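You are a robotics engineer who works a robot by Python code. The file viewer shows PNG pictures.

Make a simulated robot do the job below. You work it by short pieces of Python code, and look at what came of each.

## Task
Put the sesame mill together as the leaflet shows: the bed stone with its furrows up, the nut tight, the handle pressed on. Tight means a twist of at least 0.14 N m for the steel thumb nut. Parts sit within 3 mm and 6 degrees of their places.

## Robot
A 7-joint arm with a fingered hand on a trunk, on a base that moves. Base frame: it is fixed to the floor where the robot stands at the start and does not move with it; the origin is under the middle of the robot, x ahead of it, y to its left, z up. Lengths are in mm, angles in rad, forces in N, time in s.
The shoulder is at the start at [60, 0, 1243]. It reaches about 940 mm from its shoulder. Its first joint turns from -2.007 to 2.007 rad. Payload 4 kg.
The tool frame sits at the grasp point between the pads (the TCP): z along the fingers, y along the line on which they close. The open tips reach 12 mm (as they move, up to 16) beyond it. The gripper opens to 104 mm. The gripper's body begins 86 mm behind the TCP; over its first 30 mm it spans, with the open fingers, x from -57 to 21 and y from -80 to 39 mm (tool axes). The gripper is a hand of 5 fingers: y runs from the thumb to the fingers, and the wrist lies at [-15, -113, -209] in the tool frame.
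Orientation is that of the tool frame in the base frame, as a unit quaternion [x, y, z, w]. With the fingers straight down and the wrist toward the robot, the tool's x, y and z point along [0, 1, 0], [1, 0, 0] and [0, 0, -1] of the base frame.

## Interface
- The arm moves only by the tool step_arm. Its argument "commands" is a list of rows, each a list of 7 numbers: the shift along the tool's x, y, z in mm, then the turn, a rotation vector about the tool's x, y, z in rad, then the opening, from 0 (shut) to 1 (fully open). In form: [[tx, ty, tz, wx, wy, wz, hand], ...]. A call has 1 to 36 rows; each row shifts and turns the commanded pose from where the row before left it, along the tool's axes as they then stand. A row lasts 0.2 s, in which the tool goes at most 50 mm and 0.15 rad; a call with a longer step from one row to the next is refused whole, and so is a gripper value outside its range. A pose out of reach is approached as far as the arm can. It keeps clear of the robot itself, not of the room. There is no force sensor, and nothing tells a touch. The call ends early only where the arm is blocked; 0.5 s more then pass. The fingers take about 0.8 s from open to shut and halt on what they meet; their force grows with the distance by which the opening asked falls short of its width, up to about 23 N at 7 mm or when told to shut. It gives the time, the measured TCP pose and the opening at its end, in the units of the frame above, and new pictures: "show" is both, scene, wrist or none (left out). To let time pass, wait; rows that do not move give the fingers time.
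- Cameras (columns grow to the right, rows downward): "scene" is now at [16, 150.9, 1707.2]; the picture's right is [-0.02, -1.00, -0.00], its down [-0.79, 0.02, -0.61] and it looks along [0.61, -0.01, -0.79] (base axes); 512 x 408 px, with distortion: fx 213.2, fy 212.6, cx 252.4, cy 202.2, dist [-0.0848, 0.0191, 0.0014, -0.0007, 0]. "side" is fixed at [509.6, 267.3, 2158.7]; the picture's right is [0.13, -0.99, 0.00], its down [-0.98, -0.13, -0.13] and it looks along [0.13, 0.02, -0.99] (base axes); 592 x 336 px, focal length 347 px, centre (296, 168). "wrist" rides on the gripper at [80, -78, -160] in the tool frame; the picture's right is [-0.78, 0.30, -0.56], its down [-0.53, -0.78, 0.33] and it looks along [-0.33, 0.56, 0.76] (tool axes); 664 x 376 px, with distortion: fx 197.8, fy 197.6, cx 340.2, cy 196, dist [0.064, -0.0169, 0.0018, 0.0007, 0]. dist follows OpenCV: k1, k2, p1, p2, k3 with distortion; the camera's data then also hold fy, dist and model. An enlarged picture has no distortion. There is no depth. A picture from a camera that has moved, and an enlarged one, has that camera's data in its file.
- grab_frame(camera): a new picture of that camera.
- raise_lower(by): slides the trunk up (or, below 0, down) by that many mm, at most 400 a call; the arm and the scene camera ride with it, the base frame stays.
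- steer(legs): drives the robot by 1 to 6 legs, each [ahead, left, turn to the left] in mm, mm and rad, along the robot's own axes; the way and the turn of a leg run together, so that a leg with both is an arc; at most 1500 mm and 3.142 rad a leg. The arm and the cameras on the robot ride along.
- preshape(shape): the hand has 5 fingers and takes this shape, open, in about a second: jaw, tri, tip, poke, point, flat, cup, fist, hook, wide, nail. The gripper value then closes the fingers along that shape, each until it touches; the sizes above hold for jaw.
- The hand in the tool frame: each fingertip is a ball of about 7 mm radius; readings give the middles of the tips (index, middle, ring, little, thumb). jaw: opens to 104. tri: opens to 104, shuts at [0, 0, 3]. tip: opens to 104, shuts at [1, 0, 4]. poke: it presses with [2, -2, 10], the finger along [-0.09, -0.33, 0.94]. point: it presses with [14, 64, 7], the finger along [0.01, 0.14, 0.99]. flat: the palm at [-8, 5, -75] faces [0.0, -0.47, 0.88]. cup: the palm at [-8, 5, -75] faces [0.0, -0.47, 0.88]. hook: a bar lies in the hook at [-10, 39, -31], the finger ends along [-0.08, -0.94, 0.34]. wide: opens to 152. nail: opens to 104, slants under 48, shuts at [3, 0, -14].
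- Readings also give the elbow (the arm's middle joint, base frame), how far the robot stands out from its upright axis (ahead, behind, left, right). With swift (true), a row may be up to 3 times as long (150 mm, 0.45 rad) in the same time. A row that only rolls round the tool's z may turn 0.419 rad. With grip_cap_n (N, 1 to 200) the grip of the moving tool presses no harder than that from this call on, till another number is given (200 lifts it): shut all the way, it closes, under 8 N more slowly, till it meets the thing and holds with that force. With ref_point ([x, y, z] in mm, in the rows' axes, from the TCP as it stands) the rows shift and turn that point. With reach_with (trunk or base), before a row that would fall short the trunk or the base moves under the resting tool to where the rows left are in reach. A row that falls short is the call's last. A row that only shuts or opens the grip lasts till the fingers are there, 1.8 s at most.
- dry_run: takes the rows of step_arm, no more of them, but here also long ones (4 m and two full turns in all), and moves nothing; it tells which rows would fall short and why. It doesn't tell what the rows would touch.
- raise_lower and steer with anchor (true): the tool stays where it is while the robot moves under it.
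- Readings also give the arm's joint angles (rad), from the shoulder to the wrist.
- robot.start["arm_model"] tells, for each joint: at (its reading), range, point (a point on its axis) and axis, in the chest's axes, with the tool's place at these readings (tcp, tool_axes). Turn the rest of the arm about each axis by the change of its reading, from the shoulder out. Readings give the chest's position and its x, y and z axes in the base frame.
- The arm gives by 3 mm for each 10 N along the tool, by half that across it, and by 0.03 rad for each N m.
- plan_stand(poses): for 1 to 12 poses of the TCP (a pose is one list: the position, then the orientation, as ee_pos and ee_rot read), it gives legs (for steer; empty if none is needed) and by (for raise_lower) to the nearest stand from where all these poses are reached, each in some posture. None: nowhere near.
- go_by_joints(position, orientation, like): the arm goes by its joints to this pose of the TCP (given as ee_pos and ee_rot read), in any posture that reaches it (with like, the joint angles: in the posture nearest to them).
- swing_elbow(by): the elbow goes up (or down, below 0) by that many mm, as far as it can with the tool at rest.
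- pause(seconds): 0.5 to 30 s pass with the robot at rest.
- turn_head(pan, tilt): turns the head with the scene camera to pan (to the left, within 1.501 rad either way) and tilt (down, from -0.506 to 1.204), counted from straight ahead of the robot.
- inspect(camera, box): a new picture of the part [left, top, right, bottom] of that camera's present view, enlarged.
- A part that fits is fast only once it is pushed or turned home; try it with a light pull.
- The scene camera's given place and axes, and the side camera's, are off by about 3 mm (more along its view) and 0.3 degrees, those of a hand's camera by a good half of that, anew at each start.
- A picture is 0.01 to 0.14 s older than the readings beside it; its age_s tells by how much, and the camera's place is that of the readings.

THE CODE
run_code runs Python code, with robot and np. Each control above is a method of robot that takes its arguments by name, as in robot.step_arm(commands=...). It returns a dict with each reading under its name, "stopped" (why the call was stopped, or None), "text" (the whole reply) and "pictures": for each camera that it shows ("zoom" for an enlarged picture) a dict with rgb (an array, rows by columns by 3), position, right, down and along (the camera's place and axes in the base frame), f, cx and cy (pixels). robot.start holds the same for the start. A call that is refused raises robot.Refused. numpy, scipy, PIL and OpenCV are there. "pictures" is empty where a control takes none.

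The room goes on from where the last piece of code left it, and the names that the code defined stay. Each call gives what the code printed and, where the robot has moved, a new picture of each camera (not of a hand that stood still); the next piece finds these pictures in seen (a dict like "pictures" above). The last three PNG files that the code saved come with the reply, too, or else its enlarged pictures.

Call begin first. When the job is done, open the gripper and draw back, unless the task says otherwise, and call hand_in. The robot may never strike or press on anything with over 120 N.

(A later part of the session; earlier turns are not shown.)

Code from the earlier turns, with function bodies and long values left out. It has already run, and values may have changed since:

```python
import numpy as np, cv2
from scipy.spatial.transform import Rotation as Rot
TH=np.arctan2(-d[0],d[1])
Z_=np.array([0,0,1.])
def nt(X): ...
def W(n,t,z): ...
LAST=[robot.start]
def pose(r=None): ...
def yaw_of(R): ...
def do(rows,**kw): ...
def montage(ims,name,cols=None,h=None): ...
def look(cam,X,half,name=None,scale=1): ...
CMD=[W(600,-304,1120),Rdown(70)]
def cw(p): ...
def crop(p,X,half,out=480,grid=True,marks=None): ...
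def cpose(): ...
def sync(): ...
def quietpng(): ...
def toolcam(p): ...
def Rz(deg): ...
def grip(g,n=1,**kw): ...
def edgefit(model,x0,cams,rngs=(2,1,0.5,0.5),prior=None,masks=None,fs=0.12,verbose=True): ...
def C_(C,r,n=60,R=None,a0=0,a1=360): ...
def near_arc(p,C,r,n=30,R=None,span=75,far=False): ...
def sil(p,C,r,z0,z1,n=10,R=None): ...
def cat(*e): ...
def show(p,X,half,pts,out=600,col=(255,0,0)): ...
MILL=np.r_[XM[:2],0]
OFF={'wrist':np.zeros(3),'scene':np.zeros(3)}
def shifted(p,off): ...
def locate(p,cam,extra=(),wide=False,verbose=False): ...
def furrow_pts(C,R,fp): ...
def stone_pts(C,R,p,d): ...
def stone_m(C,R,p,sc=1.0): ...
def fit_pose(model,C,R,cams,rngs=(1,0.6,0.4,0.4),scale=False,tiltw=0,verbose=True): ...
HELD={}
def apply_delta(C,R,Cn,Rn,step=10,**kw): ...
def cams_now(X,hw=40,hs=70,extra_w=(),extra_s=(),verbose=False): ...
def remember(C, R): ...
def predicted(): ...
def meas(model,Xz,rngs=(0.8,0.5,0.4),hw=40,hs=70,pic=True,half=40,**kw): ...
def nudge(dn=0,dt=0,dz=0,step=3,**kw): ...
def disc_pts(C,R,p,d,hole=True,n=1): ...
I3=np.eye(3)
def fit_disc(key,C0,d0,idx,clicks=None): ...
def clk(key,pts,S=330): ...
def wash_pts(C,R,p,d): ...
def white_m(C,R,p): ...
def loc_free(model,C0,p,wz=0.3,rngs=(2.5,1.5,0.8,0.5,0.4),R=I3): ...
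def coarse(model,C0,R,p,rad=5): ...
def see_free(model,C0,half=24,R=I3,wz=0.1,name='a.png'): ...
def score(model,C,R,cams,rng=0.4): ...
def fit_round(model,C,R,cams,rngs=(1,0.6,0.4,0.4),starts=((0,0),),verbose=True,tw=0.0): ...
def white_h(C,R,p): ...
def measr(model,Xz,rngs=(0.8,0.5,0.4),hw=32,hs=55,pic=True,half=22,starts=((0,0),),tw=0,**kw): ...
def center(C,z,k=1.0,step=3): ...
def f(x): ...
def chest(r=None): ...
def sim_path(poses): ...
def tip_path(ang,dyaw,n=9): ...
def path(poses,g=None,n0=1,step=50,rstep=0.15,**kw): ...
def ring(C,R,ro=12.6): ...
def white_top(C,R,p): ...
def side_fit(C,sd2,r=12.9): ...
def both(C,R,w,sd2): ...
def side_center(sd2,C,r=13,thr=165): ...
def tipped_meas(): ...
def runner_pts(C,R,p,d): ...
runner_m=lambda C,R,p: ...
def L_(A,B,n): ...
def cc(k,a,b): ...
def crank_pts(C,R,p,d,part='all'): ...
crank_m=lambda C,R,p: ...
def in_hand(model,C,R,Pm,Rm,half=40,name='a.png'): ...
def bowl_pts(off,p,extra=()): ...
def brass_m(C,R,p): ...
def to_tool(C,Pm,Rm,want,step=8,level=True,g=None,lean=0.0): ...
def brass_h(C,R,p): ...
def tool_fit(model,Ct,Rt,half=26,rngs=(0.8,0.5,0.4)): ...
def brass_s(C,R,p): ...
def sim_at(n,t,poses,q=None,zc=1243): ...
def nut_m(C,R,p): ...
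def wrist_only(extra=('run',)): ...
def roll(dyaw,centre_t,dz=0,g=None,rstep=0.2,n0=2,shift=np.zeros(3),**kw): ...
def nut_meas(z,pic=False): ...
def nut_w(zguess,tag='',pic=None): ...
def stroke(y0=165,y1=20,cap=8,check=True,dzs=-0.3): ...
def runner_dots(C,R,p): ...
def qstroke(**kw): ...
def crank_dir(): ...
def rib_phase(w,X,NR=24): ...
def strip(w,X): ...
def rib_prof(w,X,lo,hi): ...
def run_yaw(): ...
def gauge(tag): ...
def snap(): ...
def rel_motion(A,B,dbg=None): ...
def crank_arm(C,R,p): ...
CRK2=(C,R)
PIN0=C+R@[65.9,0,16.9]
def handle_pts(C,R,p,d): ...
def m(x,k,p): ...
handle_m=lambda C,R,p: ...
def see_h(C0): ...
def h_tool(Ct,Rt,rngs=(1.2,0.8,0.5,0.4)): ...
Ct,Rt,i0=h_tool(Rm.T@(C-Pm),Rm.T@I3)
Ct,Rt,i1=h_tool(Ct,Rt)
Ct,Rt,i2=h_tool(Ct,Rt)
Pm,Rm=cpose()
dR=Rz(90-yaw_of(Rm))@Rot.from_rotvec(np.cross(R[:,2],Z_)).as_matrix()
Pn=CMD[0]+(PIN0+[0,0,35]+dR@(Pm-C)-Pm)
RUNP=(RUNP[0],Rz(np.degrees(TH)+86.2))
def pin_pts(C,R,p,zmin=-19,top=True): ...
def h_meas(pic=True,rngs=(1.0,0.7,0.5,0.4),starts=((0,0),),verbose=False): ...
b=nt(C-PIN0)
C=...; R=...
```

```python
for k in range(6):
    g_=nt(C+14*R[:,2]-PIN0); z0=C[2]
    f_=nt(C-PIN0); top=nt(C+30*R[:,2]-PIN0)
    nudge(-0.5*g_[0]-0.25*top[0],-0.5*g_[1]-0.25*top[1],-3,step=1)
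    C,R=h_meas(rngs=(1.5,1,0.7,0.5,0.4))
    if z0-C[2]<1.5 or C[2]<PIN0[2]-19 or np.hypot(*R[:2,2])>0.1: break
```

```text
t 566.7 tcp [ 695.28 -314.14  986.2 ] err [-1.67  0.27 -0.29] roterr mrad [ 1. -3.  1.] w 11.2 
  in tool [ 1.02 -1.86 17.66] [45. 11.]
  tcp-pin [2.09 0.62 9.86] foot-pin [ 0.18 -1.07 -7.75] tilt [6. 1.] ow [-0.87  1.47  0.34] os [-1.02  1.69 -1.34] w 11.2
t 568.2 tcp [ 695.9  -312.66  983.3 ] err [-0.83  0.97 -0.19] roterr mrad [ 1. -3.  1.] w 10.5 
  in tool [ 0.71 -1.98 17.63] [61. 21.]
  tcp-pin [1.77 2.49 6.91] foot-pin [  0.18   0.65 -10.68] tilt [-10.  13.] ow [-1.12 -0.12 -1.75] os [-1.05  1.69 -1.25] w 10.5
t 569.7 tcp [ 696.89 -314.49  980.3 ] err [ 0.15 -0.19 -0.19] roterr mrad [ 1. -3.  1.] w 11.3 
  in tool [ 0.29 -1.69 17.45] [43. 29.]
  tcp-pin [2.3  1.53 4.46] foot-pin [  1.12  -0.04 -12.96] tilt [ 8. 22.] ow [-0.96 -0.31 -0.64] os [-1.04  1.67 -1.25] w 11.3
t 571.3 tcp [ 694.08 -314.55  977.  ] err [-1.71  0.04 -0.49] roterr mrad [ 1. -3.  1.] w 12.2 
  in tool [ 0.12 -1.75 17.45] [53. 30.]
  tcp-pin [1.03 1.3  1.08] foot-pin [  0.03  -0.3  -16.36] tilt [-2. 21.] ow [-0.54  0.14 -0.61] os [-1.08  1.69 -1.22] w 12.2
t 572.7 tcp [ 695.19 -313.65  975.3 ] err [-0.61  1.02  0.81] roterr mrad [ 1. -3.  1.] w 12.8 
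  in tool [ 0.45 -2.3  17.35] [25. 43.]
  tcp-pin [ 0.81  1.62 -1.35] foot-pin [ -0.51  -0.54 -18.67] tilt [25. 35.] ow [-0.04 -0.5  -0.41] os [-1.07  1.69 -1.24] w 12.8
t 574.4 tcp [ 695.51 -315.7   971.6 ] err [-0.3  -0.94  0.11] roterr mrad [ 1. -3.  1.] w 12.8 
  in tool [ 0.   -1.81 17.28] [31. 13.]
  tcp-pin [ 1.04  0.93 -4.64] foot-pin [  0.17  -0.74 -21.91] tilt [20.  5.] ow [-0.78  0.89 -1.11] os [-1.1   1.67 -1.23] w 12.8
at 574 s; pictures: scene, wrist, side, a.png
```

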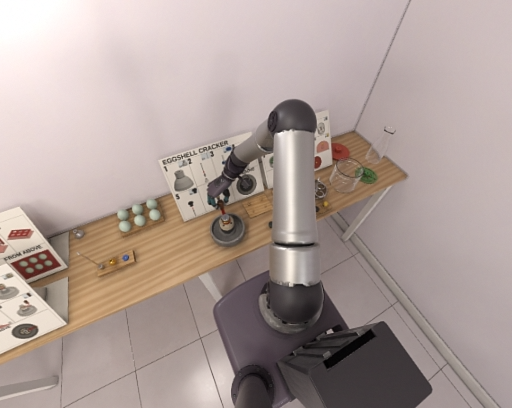

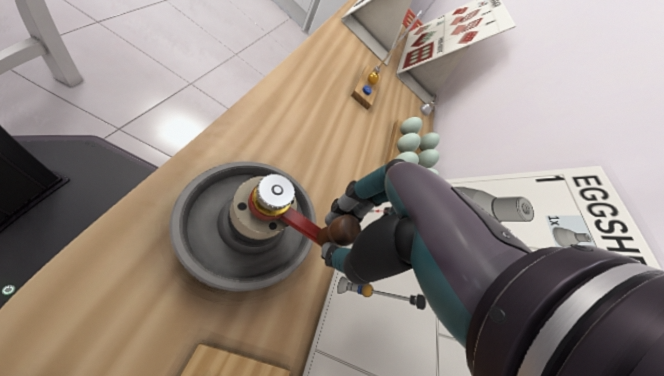

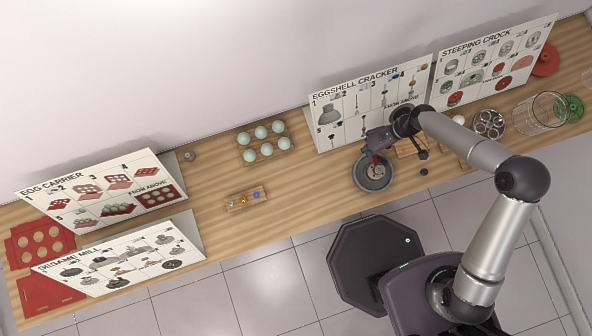

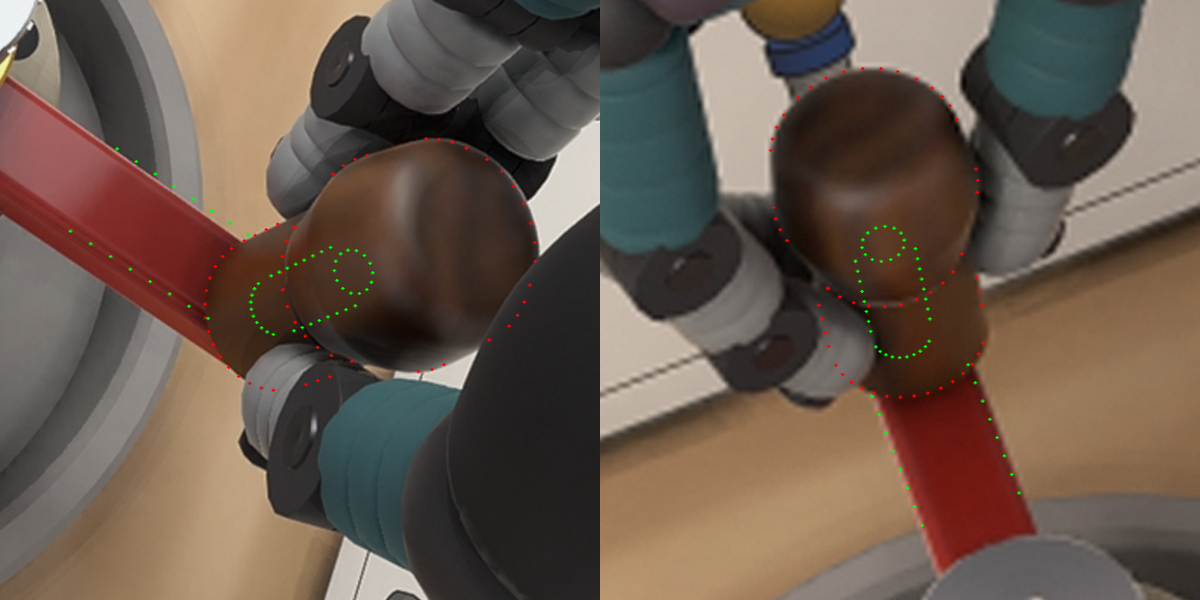

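```python
def arm_fit(cams,tag=''):
    def mdl(C,R,p):
        cam=R.T@(p['position']-C); sg=np.sign(cam[1]); P=lambda x,y,zz:C+R@[x,y,zz]
        return cat(L_(P(31,-sg*6.5,-4.3),P(52,-sg*6.5,-4.3),14),L_(P(31,sg*6.8,-11.3),P(52,sg*6.8,-11.3),14),near_arc(p,C-R[:,2]*11.2,17.45,16,R,50))
    C0,R0=CRK2
    def m(x,k,p): return mdl(C0+[0,0,x[2]],Rz(x[1])@R0@Rot.from_rotvec([0,np.radians(x[0]),0]).as_matrix(),p)
    x=edgefit(m,[0,0,0],cams,(2,1.2,0.7,0.5),verbose=False,prior=lambda x:x[2:]*1.0); print(tag,'arm pitch deg %.2f (%.1f mm at pin) yaw %.2f dz %.2f'%(x[0],-66*np.sin(np.radians(x[0])),x[1],x[2])); return x
def wide_pair():
    a=cw(look('wrist',MILL+[0,0,915],90)); ow=locate(a,'wrist',('run',)); os_=locate(look('scene',MILL+[0,0,915],100),'scene',('run',))
    return shifted(cw(look('wrist',MILL+W(35,0,968),56)),ow),shifted(look('scene',MILL+W(35,0,968),65),os_)
cm=wide_pair(); arm_fit(cm,'loaded')
i0=[crop(p,MILL+W(35,0,968),55,480)[0] for p in cm]
do([[0,0,0,0,0,0,0.2],[0,0,0,0,0,0,0.3],[0,0,0,0,0,0,0.42],[0,0,0,0,0,0,0.42]])
cm=wide_pair(); arm_fit(cm,'free')
Ch,Rh=fit_round(handle_m,C,I3,cm,(2,1.2,0.7,0.5,0.4),verbose=False); print('foot-pin',nt(Ch-PIN0),(nt(Rh[:,2])[:2]*1000).round(0))
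montage(i0+[show(p,MILL+W(35,0,968),55,handle_m(Ch,Rh,p)[0][::3],480) for p in cm],'a.png',2)
```

```text
loaded arm pitch deg 0.24 (-0.3 mm at pin) yaw -0.84 dz 0.18
free arm pitch deg -0.43 (0.5 mm at pin) yaw -0.73 dz -0.20
foot-pin [  0.05  -0.42 -21.6 ] [14. -8.]
at 577 s; pictures: scene, wrist, side, a.png
```

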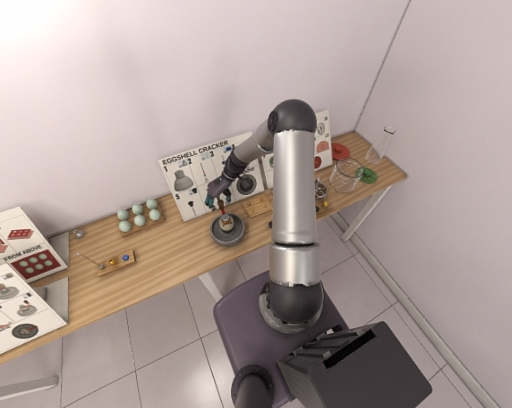

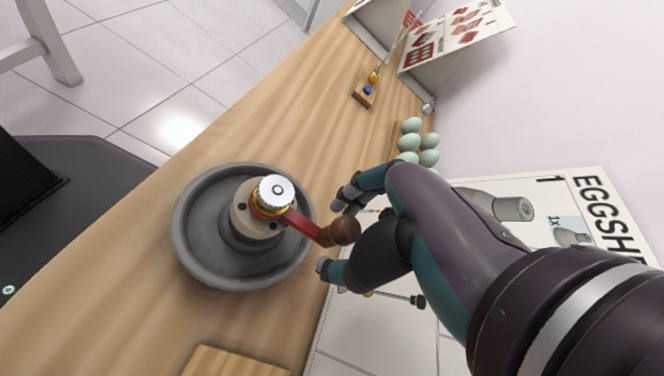

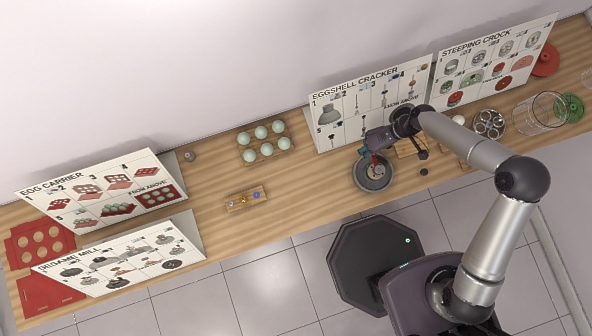

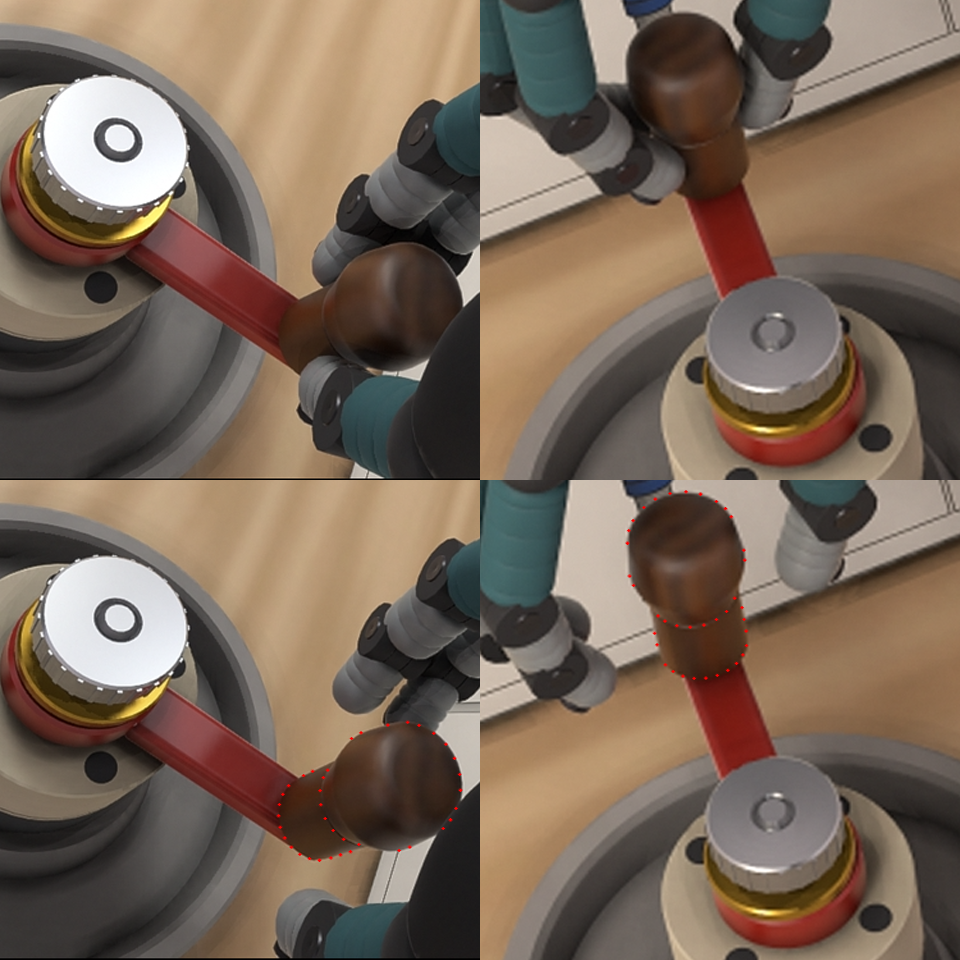

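```python
print(CMD)
print(pose())
```

```text
[array([763.25,  25.98, 971.49]), array([[-0.89, -0.44, -0.05],
       [-0.44,  0.9 , -0.02],
       [ 0.05,  0.01, -1.  ]])]
(array([763.3,  25. , 971.5]), array([[-0.89, -0.45, -0.05],
       [-0.45,  0.9 , -0.01],
       [ 0.05,  0.01, -1.  ]]))
at 577 s; pictures: none, as the robot has not moved
```

```python
a=look('wrist',MILL+W(45,0,968),60); b=look('scene',MILL+W(35,0,968),80)
s=robot.grab_frame(camera='scene')['pictures']['scene']; w=robot.grab_frame(camera='wrist')['pictures']['wrist']
montage([a['rgb'],b['rgb'],s['rgb'],w['rgb']],'a.png',2,520)
print(LAST[0]['fingertips'],LAST[0]['width'])
print([nt(np.array(x)) for x in LAST[0]['fingertips']])
```

```text
[[8.7, 29.1, 4.4], [-8.2, 29.3, 3.8], [-25.1, -7.1, -55.2], [-35.6, -8.7, -61.4], [0.6, -29.4, 3.6]] 42.0
[array([20.69, 22.24,  4.4 ]), array([ 5.63, 29.9 ,  3.8 ]), array([-25.65,   4.75, -55.2 ]), array([-35.77,   7.97, -61.4 ]), array([-12.48, -26.62,   3.6 ])]
at 577 s; pictures: a.png
```

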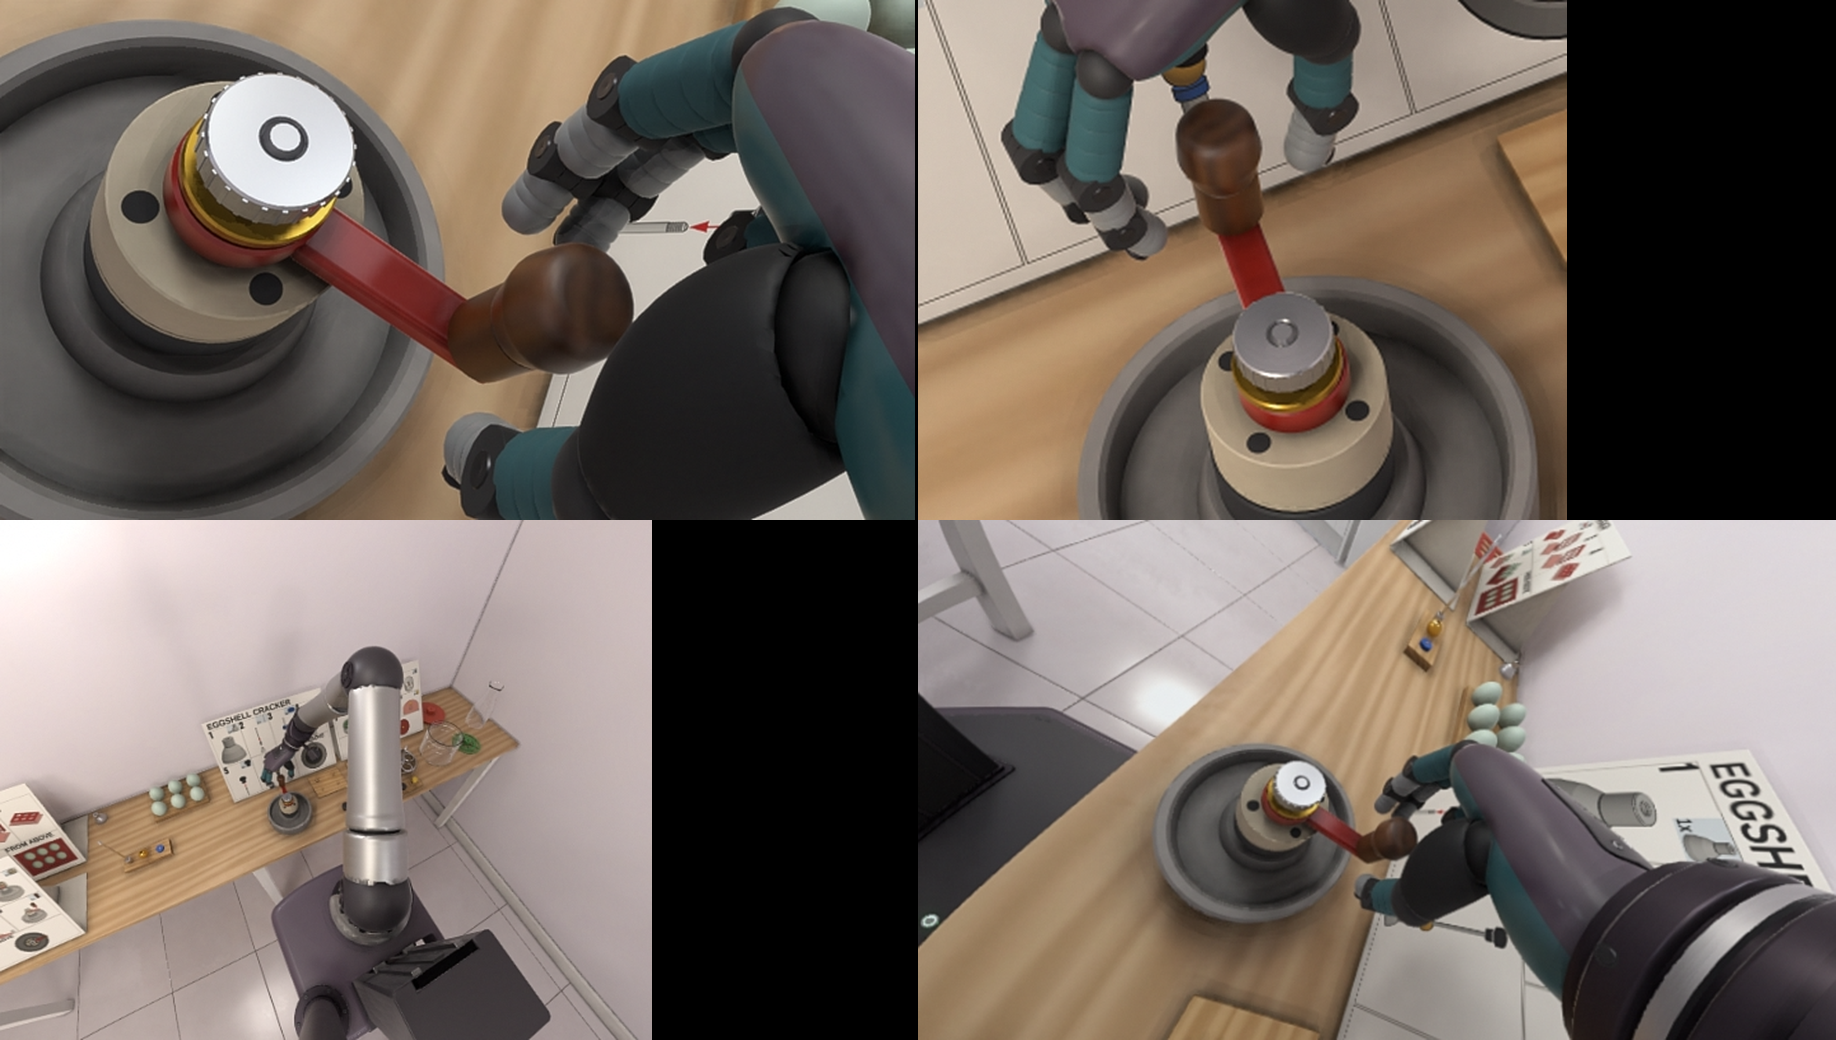

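```python
sync()
print(nt(CMD[0]-PIN0))
r=grip(0.0,1,grip_cap_n=18)
C,R=h_meas()
```

```text
[ 0.07  1.89 -5.87]
grip 0.0 w 9.8 tips [9.3, 12.0, 4.6] [-9.3, 11.8, 4.0] [-0.5, -14.4, 3.1]
  in tool [-0.65 -0.9  16.77] [37. 19.]
  tcp-pin [ 0.86  0.94 -4.77] foot-pin [  0.65   0.18 -21.56] tilt [14. 11.] ow [-0.83  0.87 -0.99] os [-1.11  1.6  -1.21] w 9.8
at 578 s; pictures: scene, wrist, side, a.png
```

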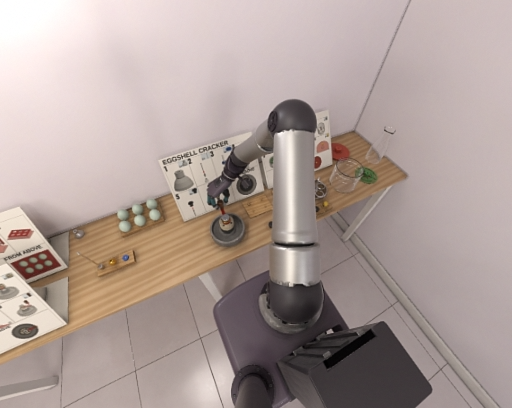

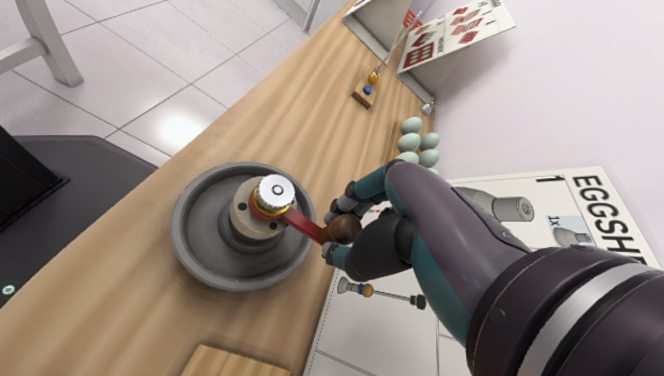

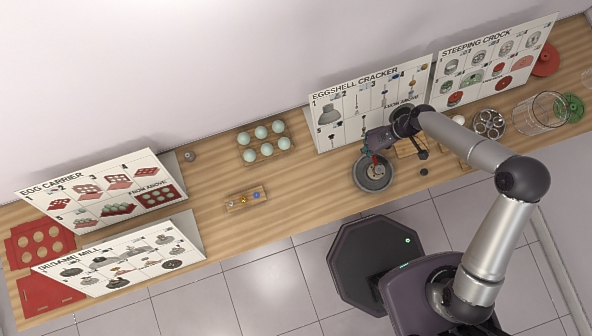

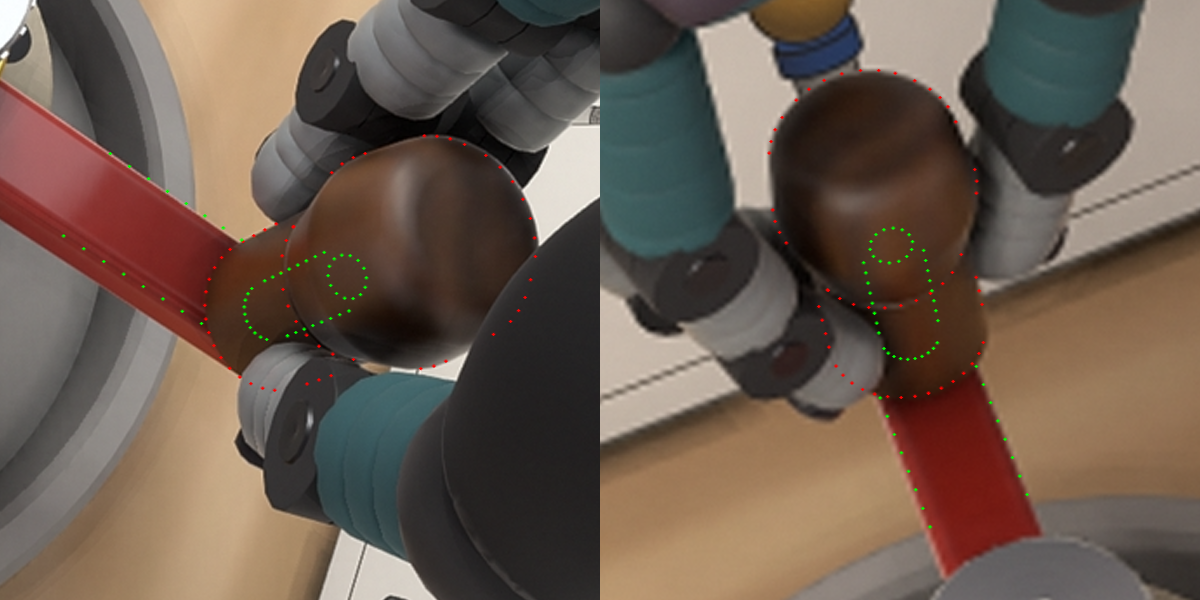

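```python
z0=pose()[0][2]; c0=CMD[0][2]
for k in range(2):
    r=nudge(0,0,-3,step=1.5)
    C,R=h_meas(pic=(k==1))
    print('cmd dz',CMD[0][2]-c0,'meas dz',pose()[0][2]-z0,LAST[0]['fingertips'])
```

```text
t 579.7 tcp [ 694.71 -315.3   970.7 ] err [ 0.49 -0.86  2.99] roterr mrad [ 1. -2. -2.] w 8.9 
  in tool [-0.39 -0.09 16.2 ] [17.  3.]
  tcp-pin [ 1.06  0.62 -6.38] foot-pin [  0.63   0.69 -22.57] tilt [34. -7.] ow [-1.39  1.29 -0.66] os [-0.96  1.68 -1.28] w 8.9
cmd dz -3.0 meas dz -0.7999999999999545 [[10.4, 11.5, 3.6], [-9.3, 11.8, 4.0], [-25.2, -5.1, -65.3], [-37.0, -6.2, -71.8], [-0.5, -14.4, 3.1]]
t 580.8 tcp [ 696.18 -314.8   967.5 ] err [ 1.96 -0.37  2.79] roterr mrad [ 3. -2.  2.] w 9.4 
  in tool [-0.    0.04 15.3 ] [9. 6.]
  tcp-pin [ 1.44  1.39 -7.78] foot-pin [  0.65   1.58 -23.06] tilt [42. -4.] ow [ 0.42 -0.09 -0.57] os [-0.99  1.71 -1.24] w 9.4
cmd dz -6.0 meas dz -4.0 [[9.0, 12.5, 3.8], [-8.4, 12.1, 2.5], [-24.5, -3.6, -66.2], [-37.2, -5.4, -70.2], [-1.5, -13.9, 3.5]]
at 581 s; pictures: scene, wrist, side, z.png, a.png
```

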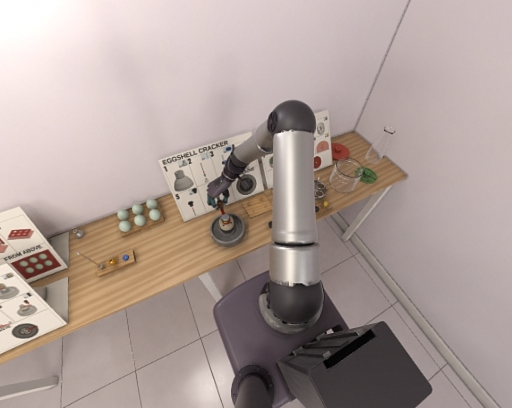

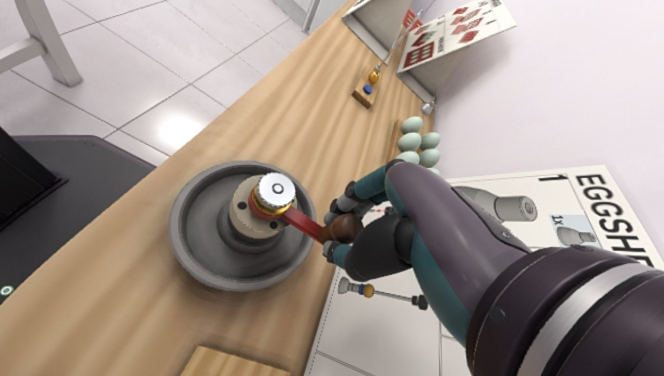

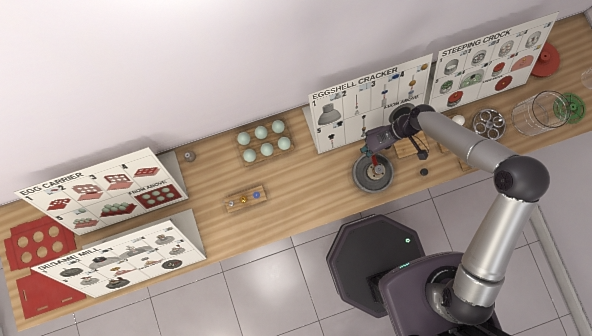

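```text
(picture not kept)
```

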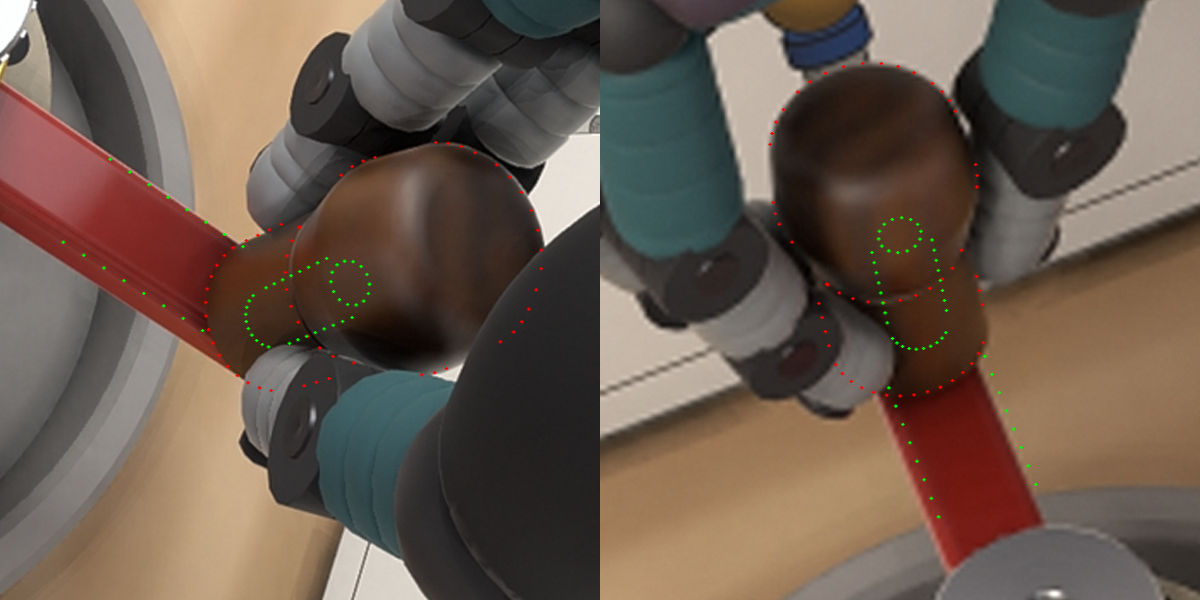

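```python
r=nudge(0,0,-3,step=1.5)
C,R=h_meas(pic=False)
print('cmd dz',CMD[0][2]-c0,'meas dz',pose()[0][2]-z0,LAST[0]['fingertips'])
ld=[show(p,C+[0,0,4],50,[],500) for p in HELD['cams']]
r=nudge(0,0,4,step=2)
r=grip(0.42,2)
C,R=h_meas(pic=False)
montage(ld+[show(p,C+[0,0,4],50,[],500) for p in HELD['cams']],'a.png',2)
```

```text
t 582.1 tcp [ 695.1 -314.5  967.7] err [ 0.89 -0.06  5.99] roterr mrad [ 3. -2.  2.] w 9.6 
  in tool [-0.05 -0.04 14.38] [2. 4.]
  tcp-pin [ 1.39  1.59 -9.1 ] foot-pin [  0.72   1.72 -23.46] tilt [47. -7.] ow [-0.67  0.81 -0.5 ] os [-1.04  1.65 -1.24] w 9.6
cmd dz -9.0 meas dz -3.7999999999999545 [[9.0, 12.5, 3.8], [-9.3, 11.1, 3.0], [-24.5, -3.6, -66.2], [-37.2, -5.4, -70.2], [-0.7, -14.9, 3.2]]
t 583.4 tcp [ 695.68 -314.22  967.4 ] err [1.47 0.21 1.69] roterr mrad [2. 0. 0.] w 8.4 
grip 0.42 w 44.6 tips [8.5, 28.9, 3.7] [-9.4, 29.2, 2.6] [0.3, -29.9, 2.7]
  in tool [ 0.06 -0.27 11.2 ] [21.  1.]
  tcp-pin [  1.03   1.03 -10.57] foot-pin [  0.38   0.86 -21.75] tilt [31. -8.] ow [ 0.41  0.57 -0.52] os [-1.05  1.72 -1.24] w 44.6
at 585 s; pictures: scene, wrist, side, z.png, a.png
```

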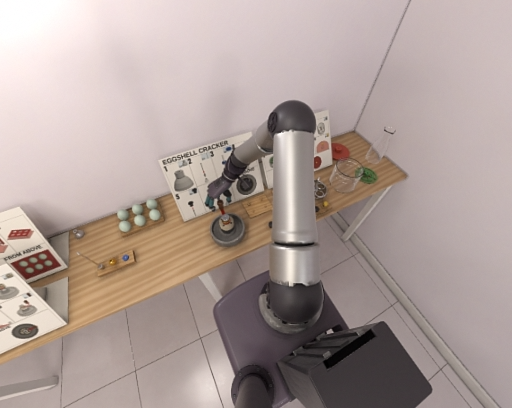

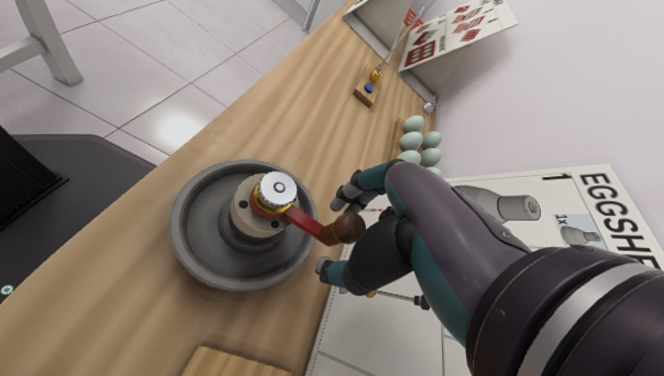

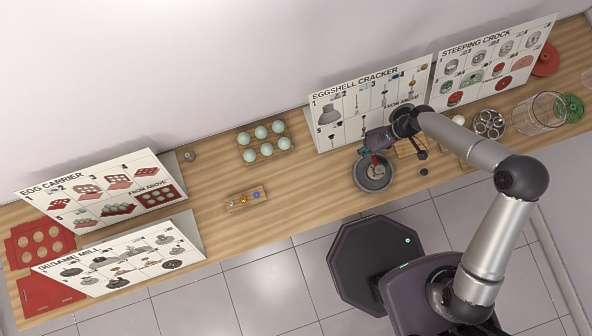

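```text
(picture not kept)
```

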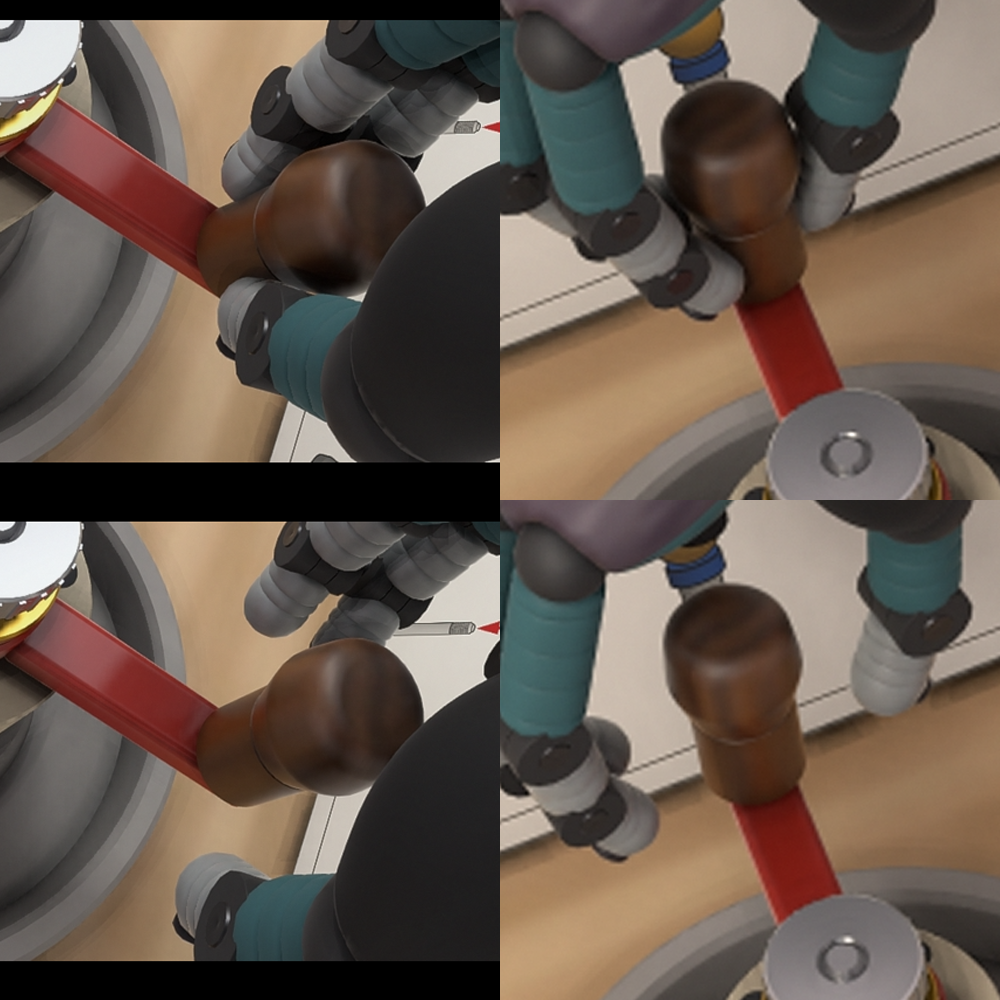

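```python
r=grip(0.0,1,grip_cap_n=3)
r=grip(0.0,3)
C,R=h_meas(pic=False)
Cq=C.copy()
ld=[show(p,Cq+[0,0,4],50,[],500) for p in HELD['cams']]
z0=pose()[0][2]; c0=CMD[0][2]
r=nudge(0,0,4,step=1)
C,R=h_meas(pic=False,rngs=(2.5,1.5,1.0,0.7,0.5,0.4))
print('cmd dz',CMD[0][2]-c0,'meas dz',pose()[0][2]-z0,LAST[0]['fingertips'])
montage(ld+[show(p,Cq+[0,0,4],50,[],500) for p in HELD['cams']],'a.png',2)
```

```text
grip 0.0 w 13.9 tips [9.1, 11.0, 3.8] [-9.4, 11.4, 2.1] [0.4, -18.2, 2.9]
grip 0.0 w 12.0 tips [9.1, 11.0, 3.8] [-9.2, 12.1, 3.4] [0.6, -17.2, 3.4]
  in tool [-0.32 -0.91 11.96] [25. -6.]
  tcp-pin [  1.14   1.06 -10.59] foot-pin [  0.84   0.26 -22.56] tilt [ 28. -15.] ow [ 0.42  0.49 -0.49] os [-1.09  1.7  -1.22] w 12.0
t 589.0 tcp [ 695.41 -312.97  970.5 ] err [1.19 1.46 0.79] roterr mrad [-0.  1.  0.] w 11.9 
  in tool [ 0.21 -1.56 11.4 ] [76.  6.]
  tcp-pin [ 1.19  1.5  -6.24] foot-pin [  0.41   0.02 -17.62] tilt [-24.  -2.] ow [ 0.12 -0.38 -1.03] os [-1.13  1.66 -1.21] w 11.9
cmd dz 4.0 meas dz 4.7999999999999545 [[9.1, 11.0, 3.8], [-9.2, 12.1, 3.4], [-24.5, -5.9, -59.6], [-36.6, -7.3, -67.6], [1.2, -16.8, 3.7]]
at 589 s; pictures: scene, wrist, side, z.png, a.png
```

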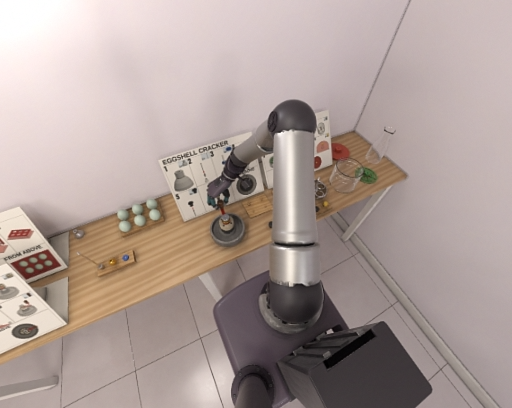

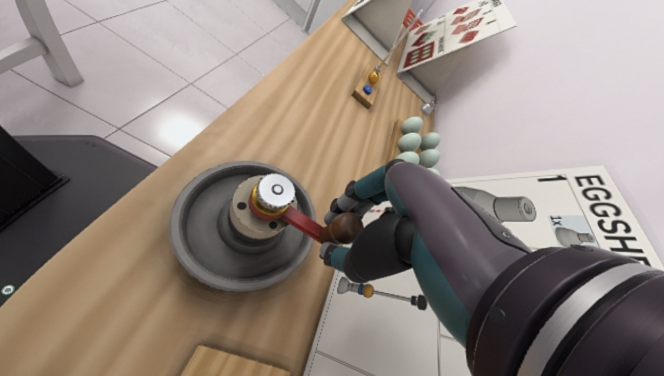

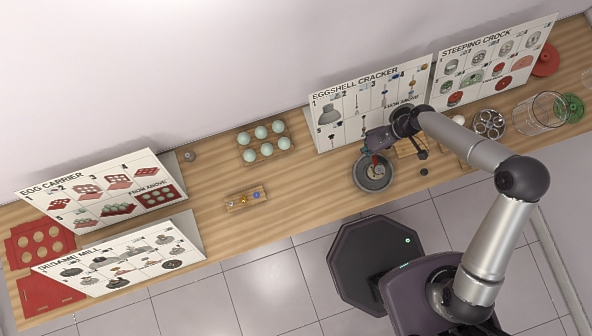

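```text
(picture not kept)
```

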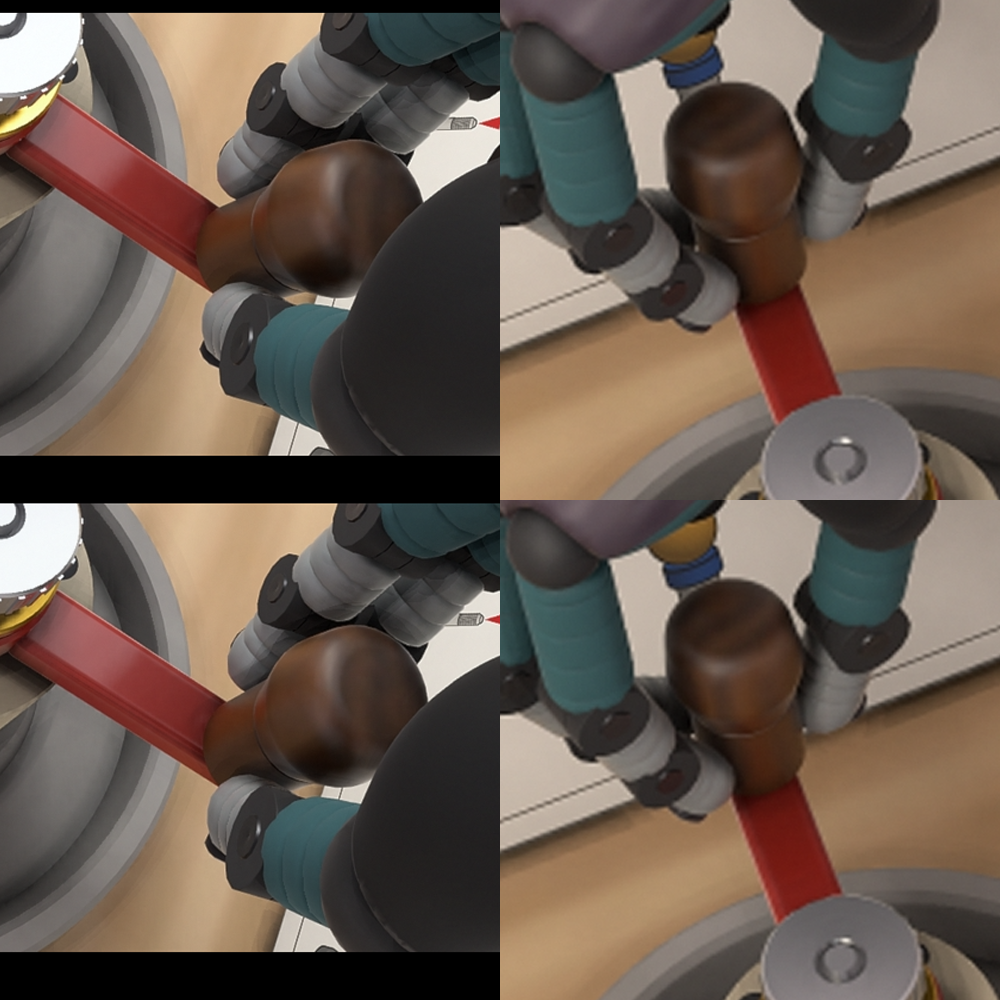

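```python
cams=wide_pair()
print(arm_fit(cams))
montage([c['rgb'] for c in cams],'a.png',2,560)
```

```text
 arm pitch deg -3.39 (3.9 mm at pin) yaw 0.02 dz -0.07
[-3.39  0.02 -0.07]
at 589 s; pictures: a.png
```

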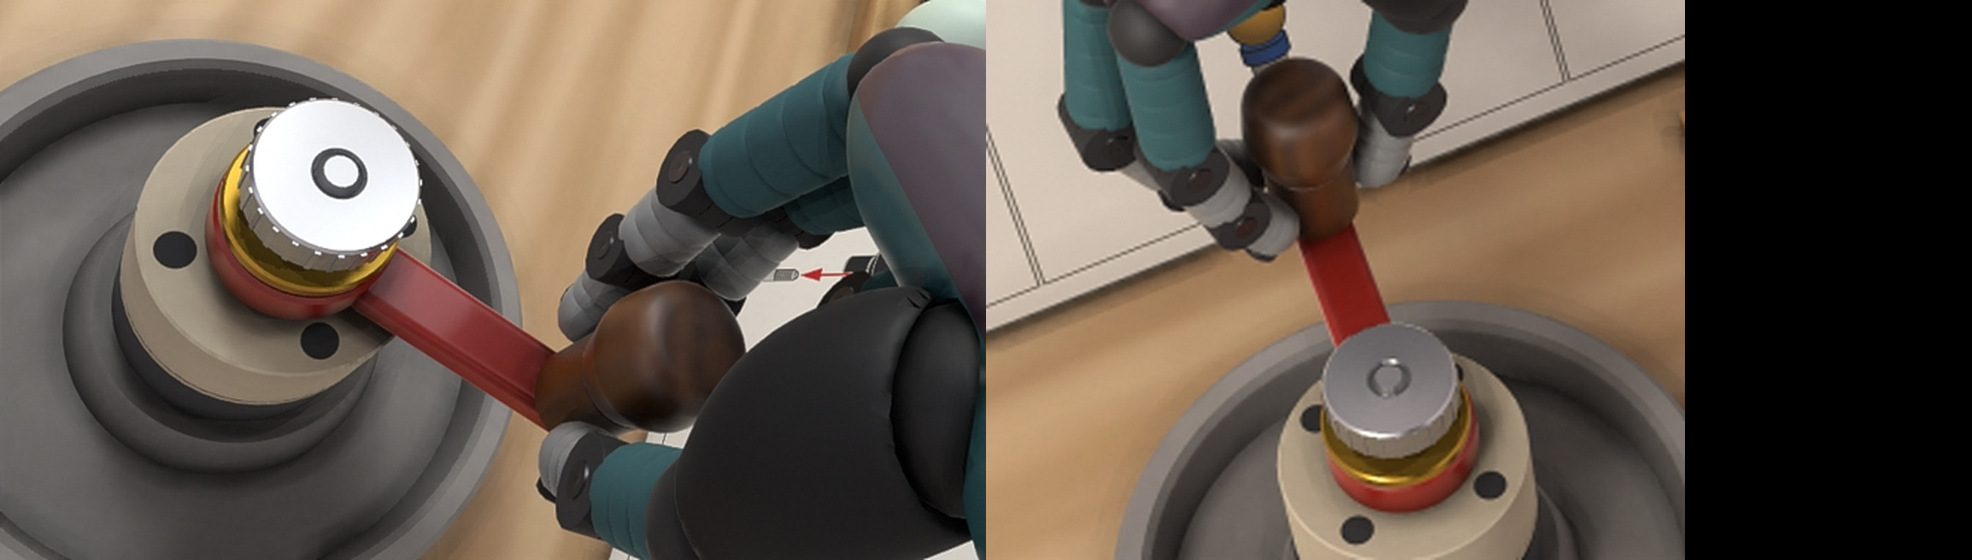

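```python
r=nudge(0,0,3,step=1)
C,R=h_meas(pic=False,rngs=(2.5,1.5,1.0,0.7,0.5,0.4))
print('cmd dz',CMD[0][2]-c0,'meas dz',pose()[0][2]-z0,LAST[0]['fingertips'])
cams=wide_pair()
print(arm_fit(cams))
montage([c['rgb'] for c in cams],'a.png',2,540)
```

```text
t 590.3 tcp [ 695.95 -314.58  972.6 ] err [ 1.74 -0.14 -0.11] roterr mrad [-0.  1.  0.] w 11.6 
  in tool [-0.23 -1.7  11.73] [108.   8.]
  tcp-pin [ 1.1   1.46 -3.5 ] foot-pin [  0.73  -0.14 -15.24] tilt [-56.  -1.] ow [-0.16 -0.28  0.34] os [-1.1   1.65 -1.22] w 11.6
cmd dz 7.0 meas dz 6.899999999999977 [[9.1, 11.0, 3.8], [-9.2, 12.1, 3.4], [-24.5, -5.9, -59.6], [-36.6, -7.3, -67.6], [1.2, -16.8, 3.7]]
 arm pitch deg -5.06 (5.8 mm at pin) yaw -0.14 dz 0.05
[-5.06 -0.14  0.05]
at 590 s; pictures: scene, wrist, side, z.png, a.png
```

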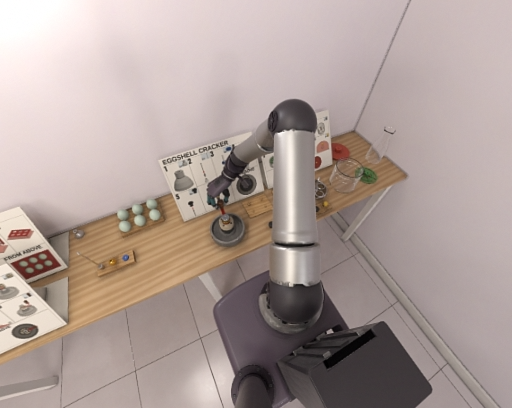

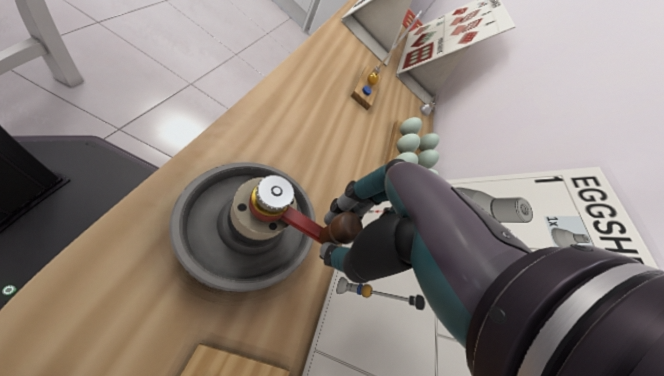

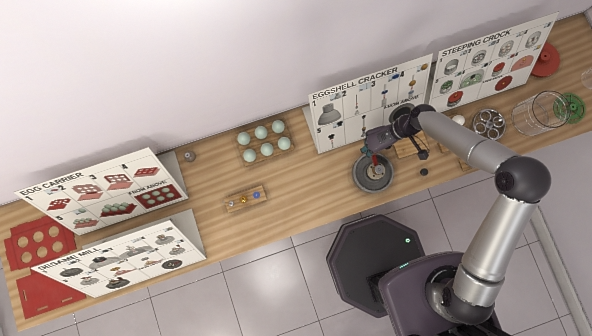

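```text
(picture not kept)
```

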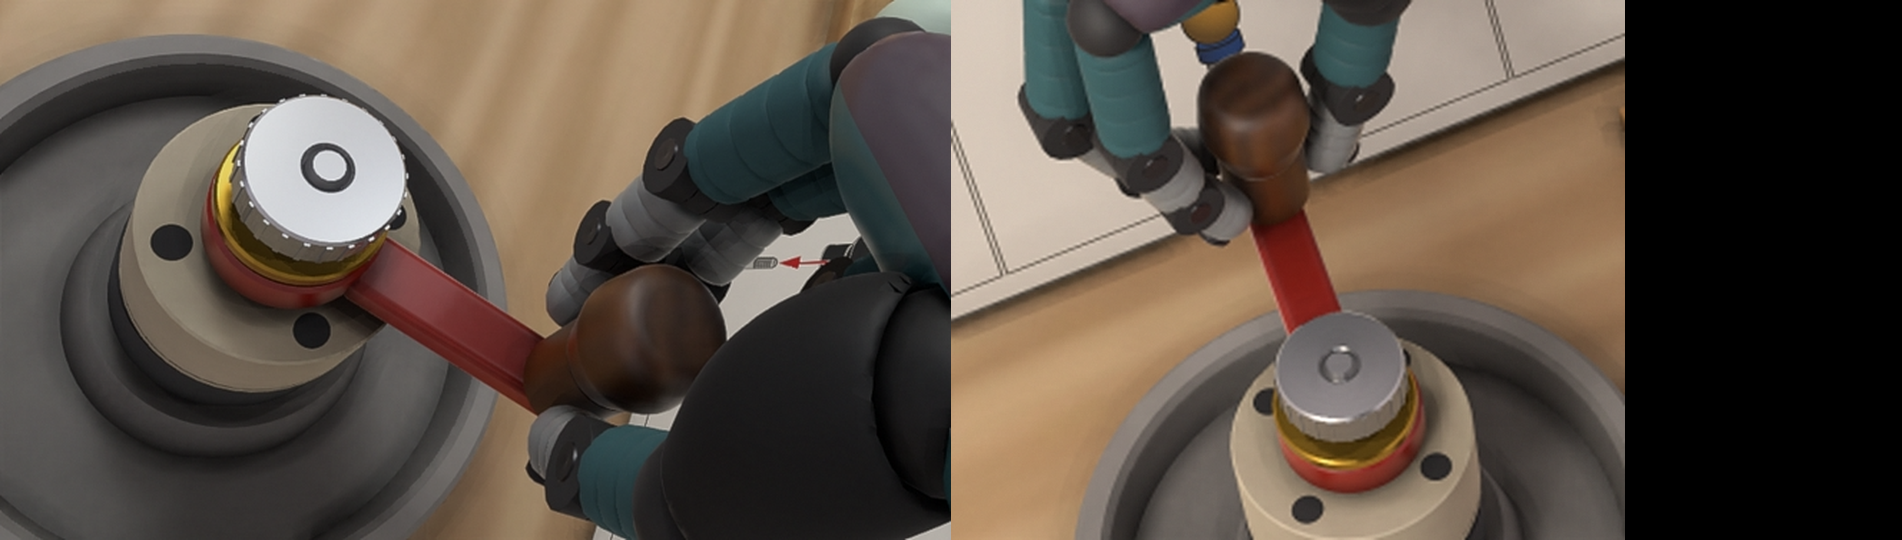

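```python
r=nudge(0,0,-6.5,step=1.5)
C,R=h_meas(pic=False,rngs=(2.5,1.5,1.0,0.7,0.5,0.4))
r=grip(0.42,2)
C,R=h_meas(pic=False,rngs=(2.5,1.5,1.0,0.7,0.5,0.4))
cams=wide_pair()
print(arm_fit(cams))
w=shifted(cw(look('wrist',MILL+[0,0,968],28)),OFF['wrist']); s_=shifted(look('scene',MILL+[0,0,968],40),OFF['scene'])
montage([show(p,MILL+[0,0,968],28,[],800) for p in (w,s_)],'a.png',2)
```

```text
t 592.0 tcp [ 695.06 -314.81  967.6 ] err [ 0.84 -0.37  1.39] roterr mrad [-0.  1.  0.] w 11.6 
  in tool [-0.53 -1.18 11.81] [36. -8.]
  tcp-pin [ 1.03  1.13 -9.58] foot-pin [  0.97   0.05 -21.41] tilt [ 14. -16.] ow [-0.58 -0.57 -1.54] os [-1.12  1.69 -1.24] w 11.6
grip 0.42 w 44.1 tips [8.5, 28.4, 3.9] [-8.5, 29.1, 4.3] [-0.2, -30.6, 3.5]
  in tool [ 0.36 -1.73 10.67] [17. 10.]
  tcp-pin [ 0.74  0.9  -9.9 ] foot-pin [ -0.16  -0.75 -20.55] tilt [34.  2.] ow [-0.58 -0.43 -1.54] os [-1.07  1.71 -1.21] w 44.1
 arm pitch deg -0.79 (0.9 mm at pin) yaw -0.55 dz -0.09
[-0.79 -0.55 -0.09]
at 594 s; pictures: scene, wrist, side, z.png, a.png
```

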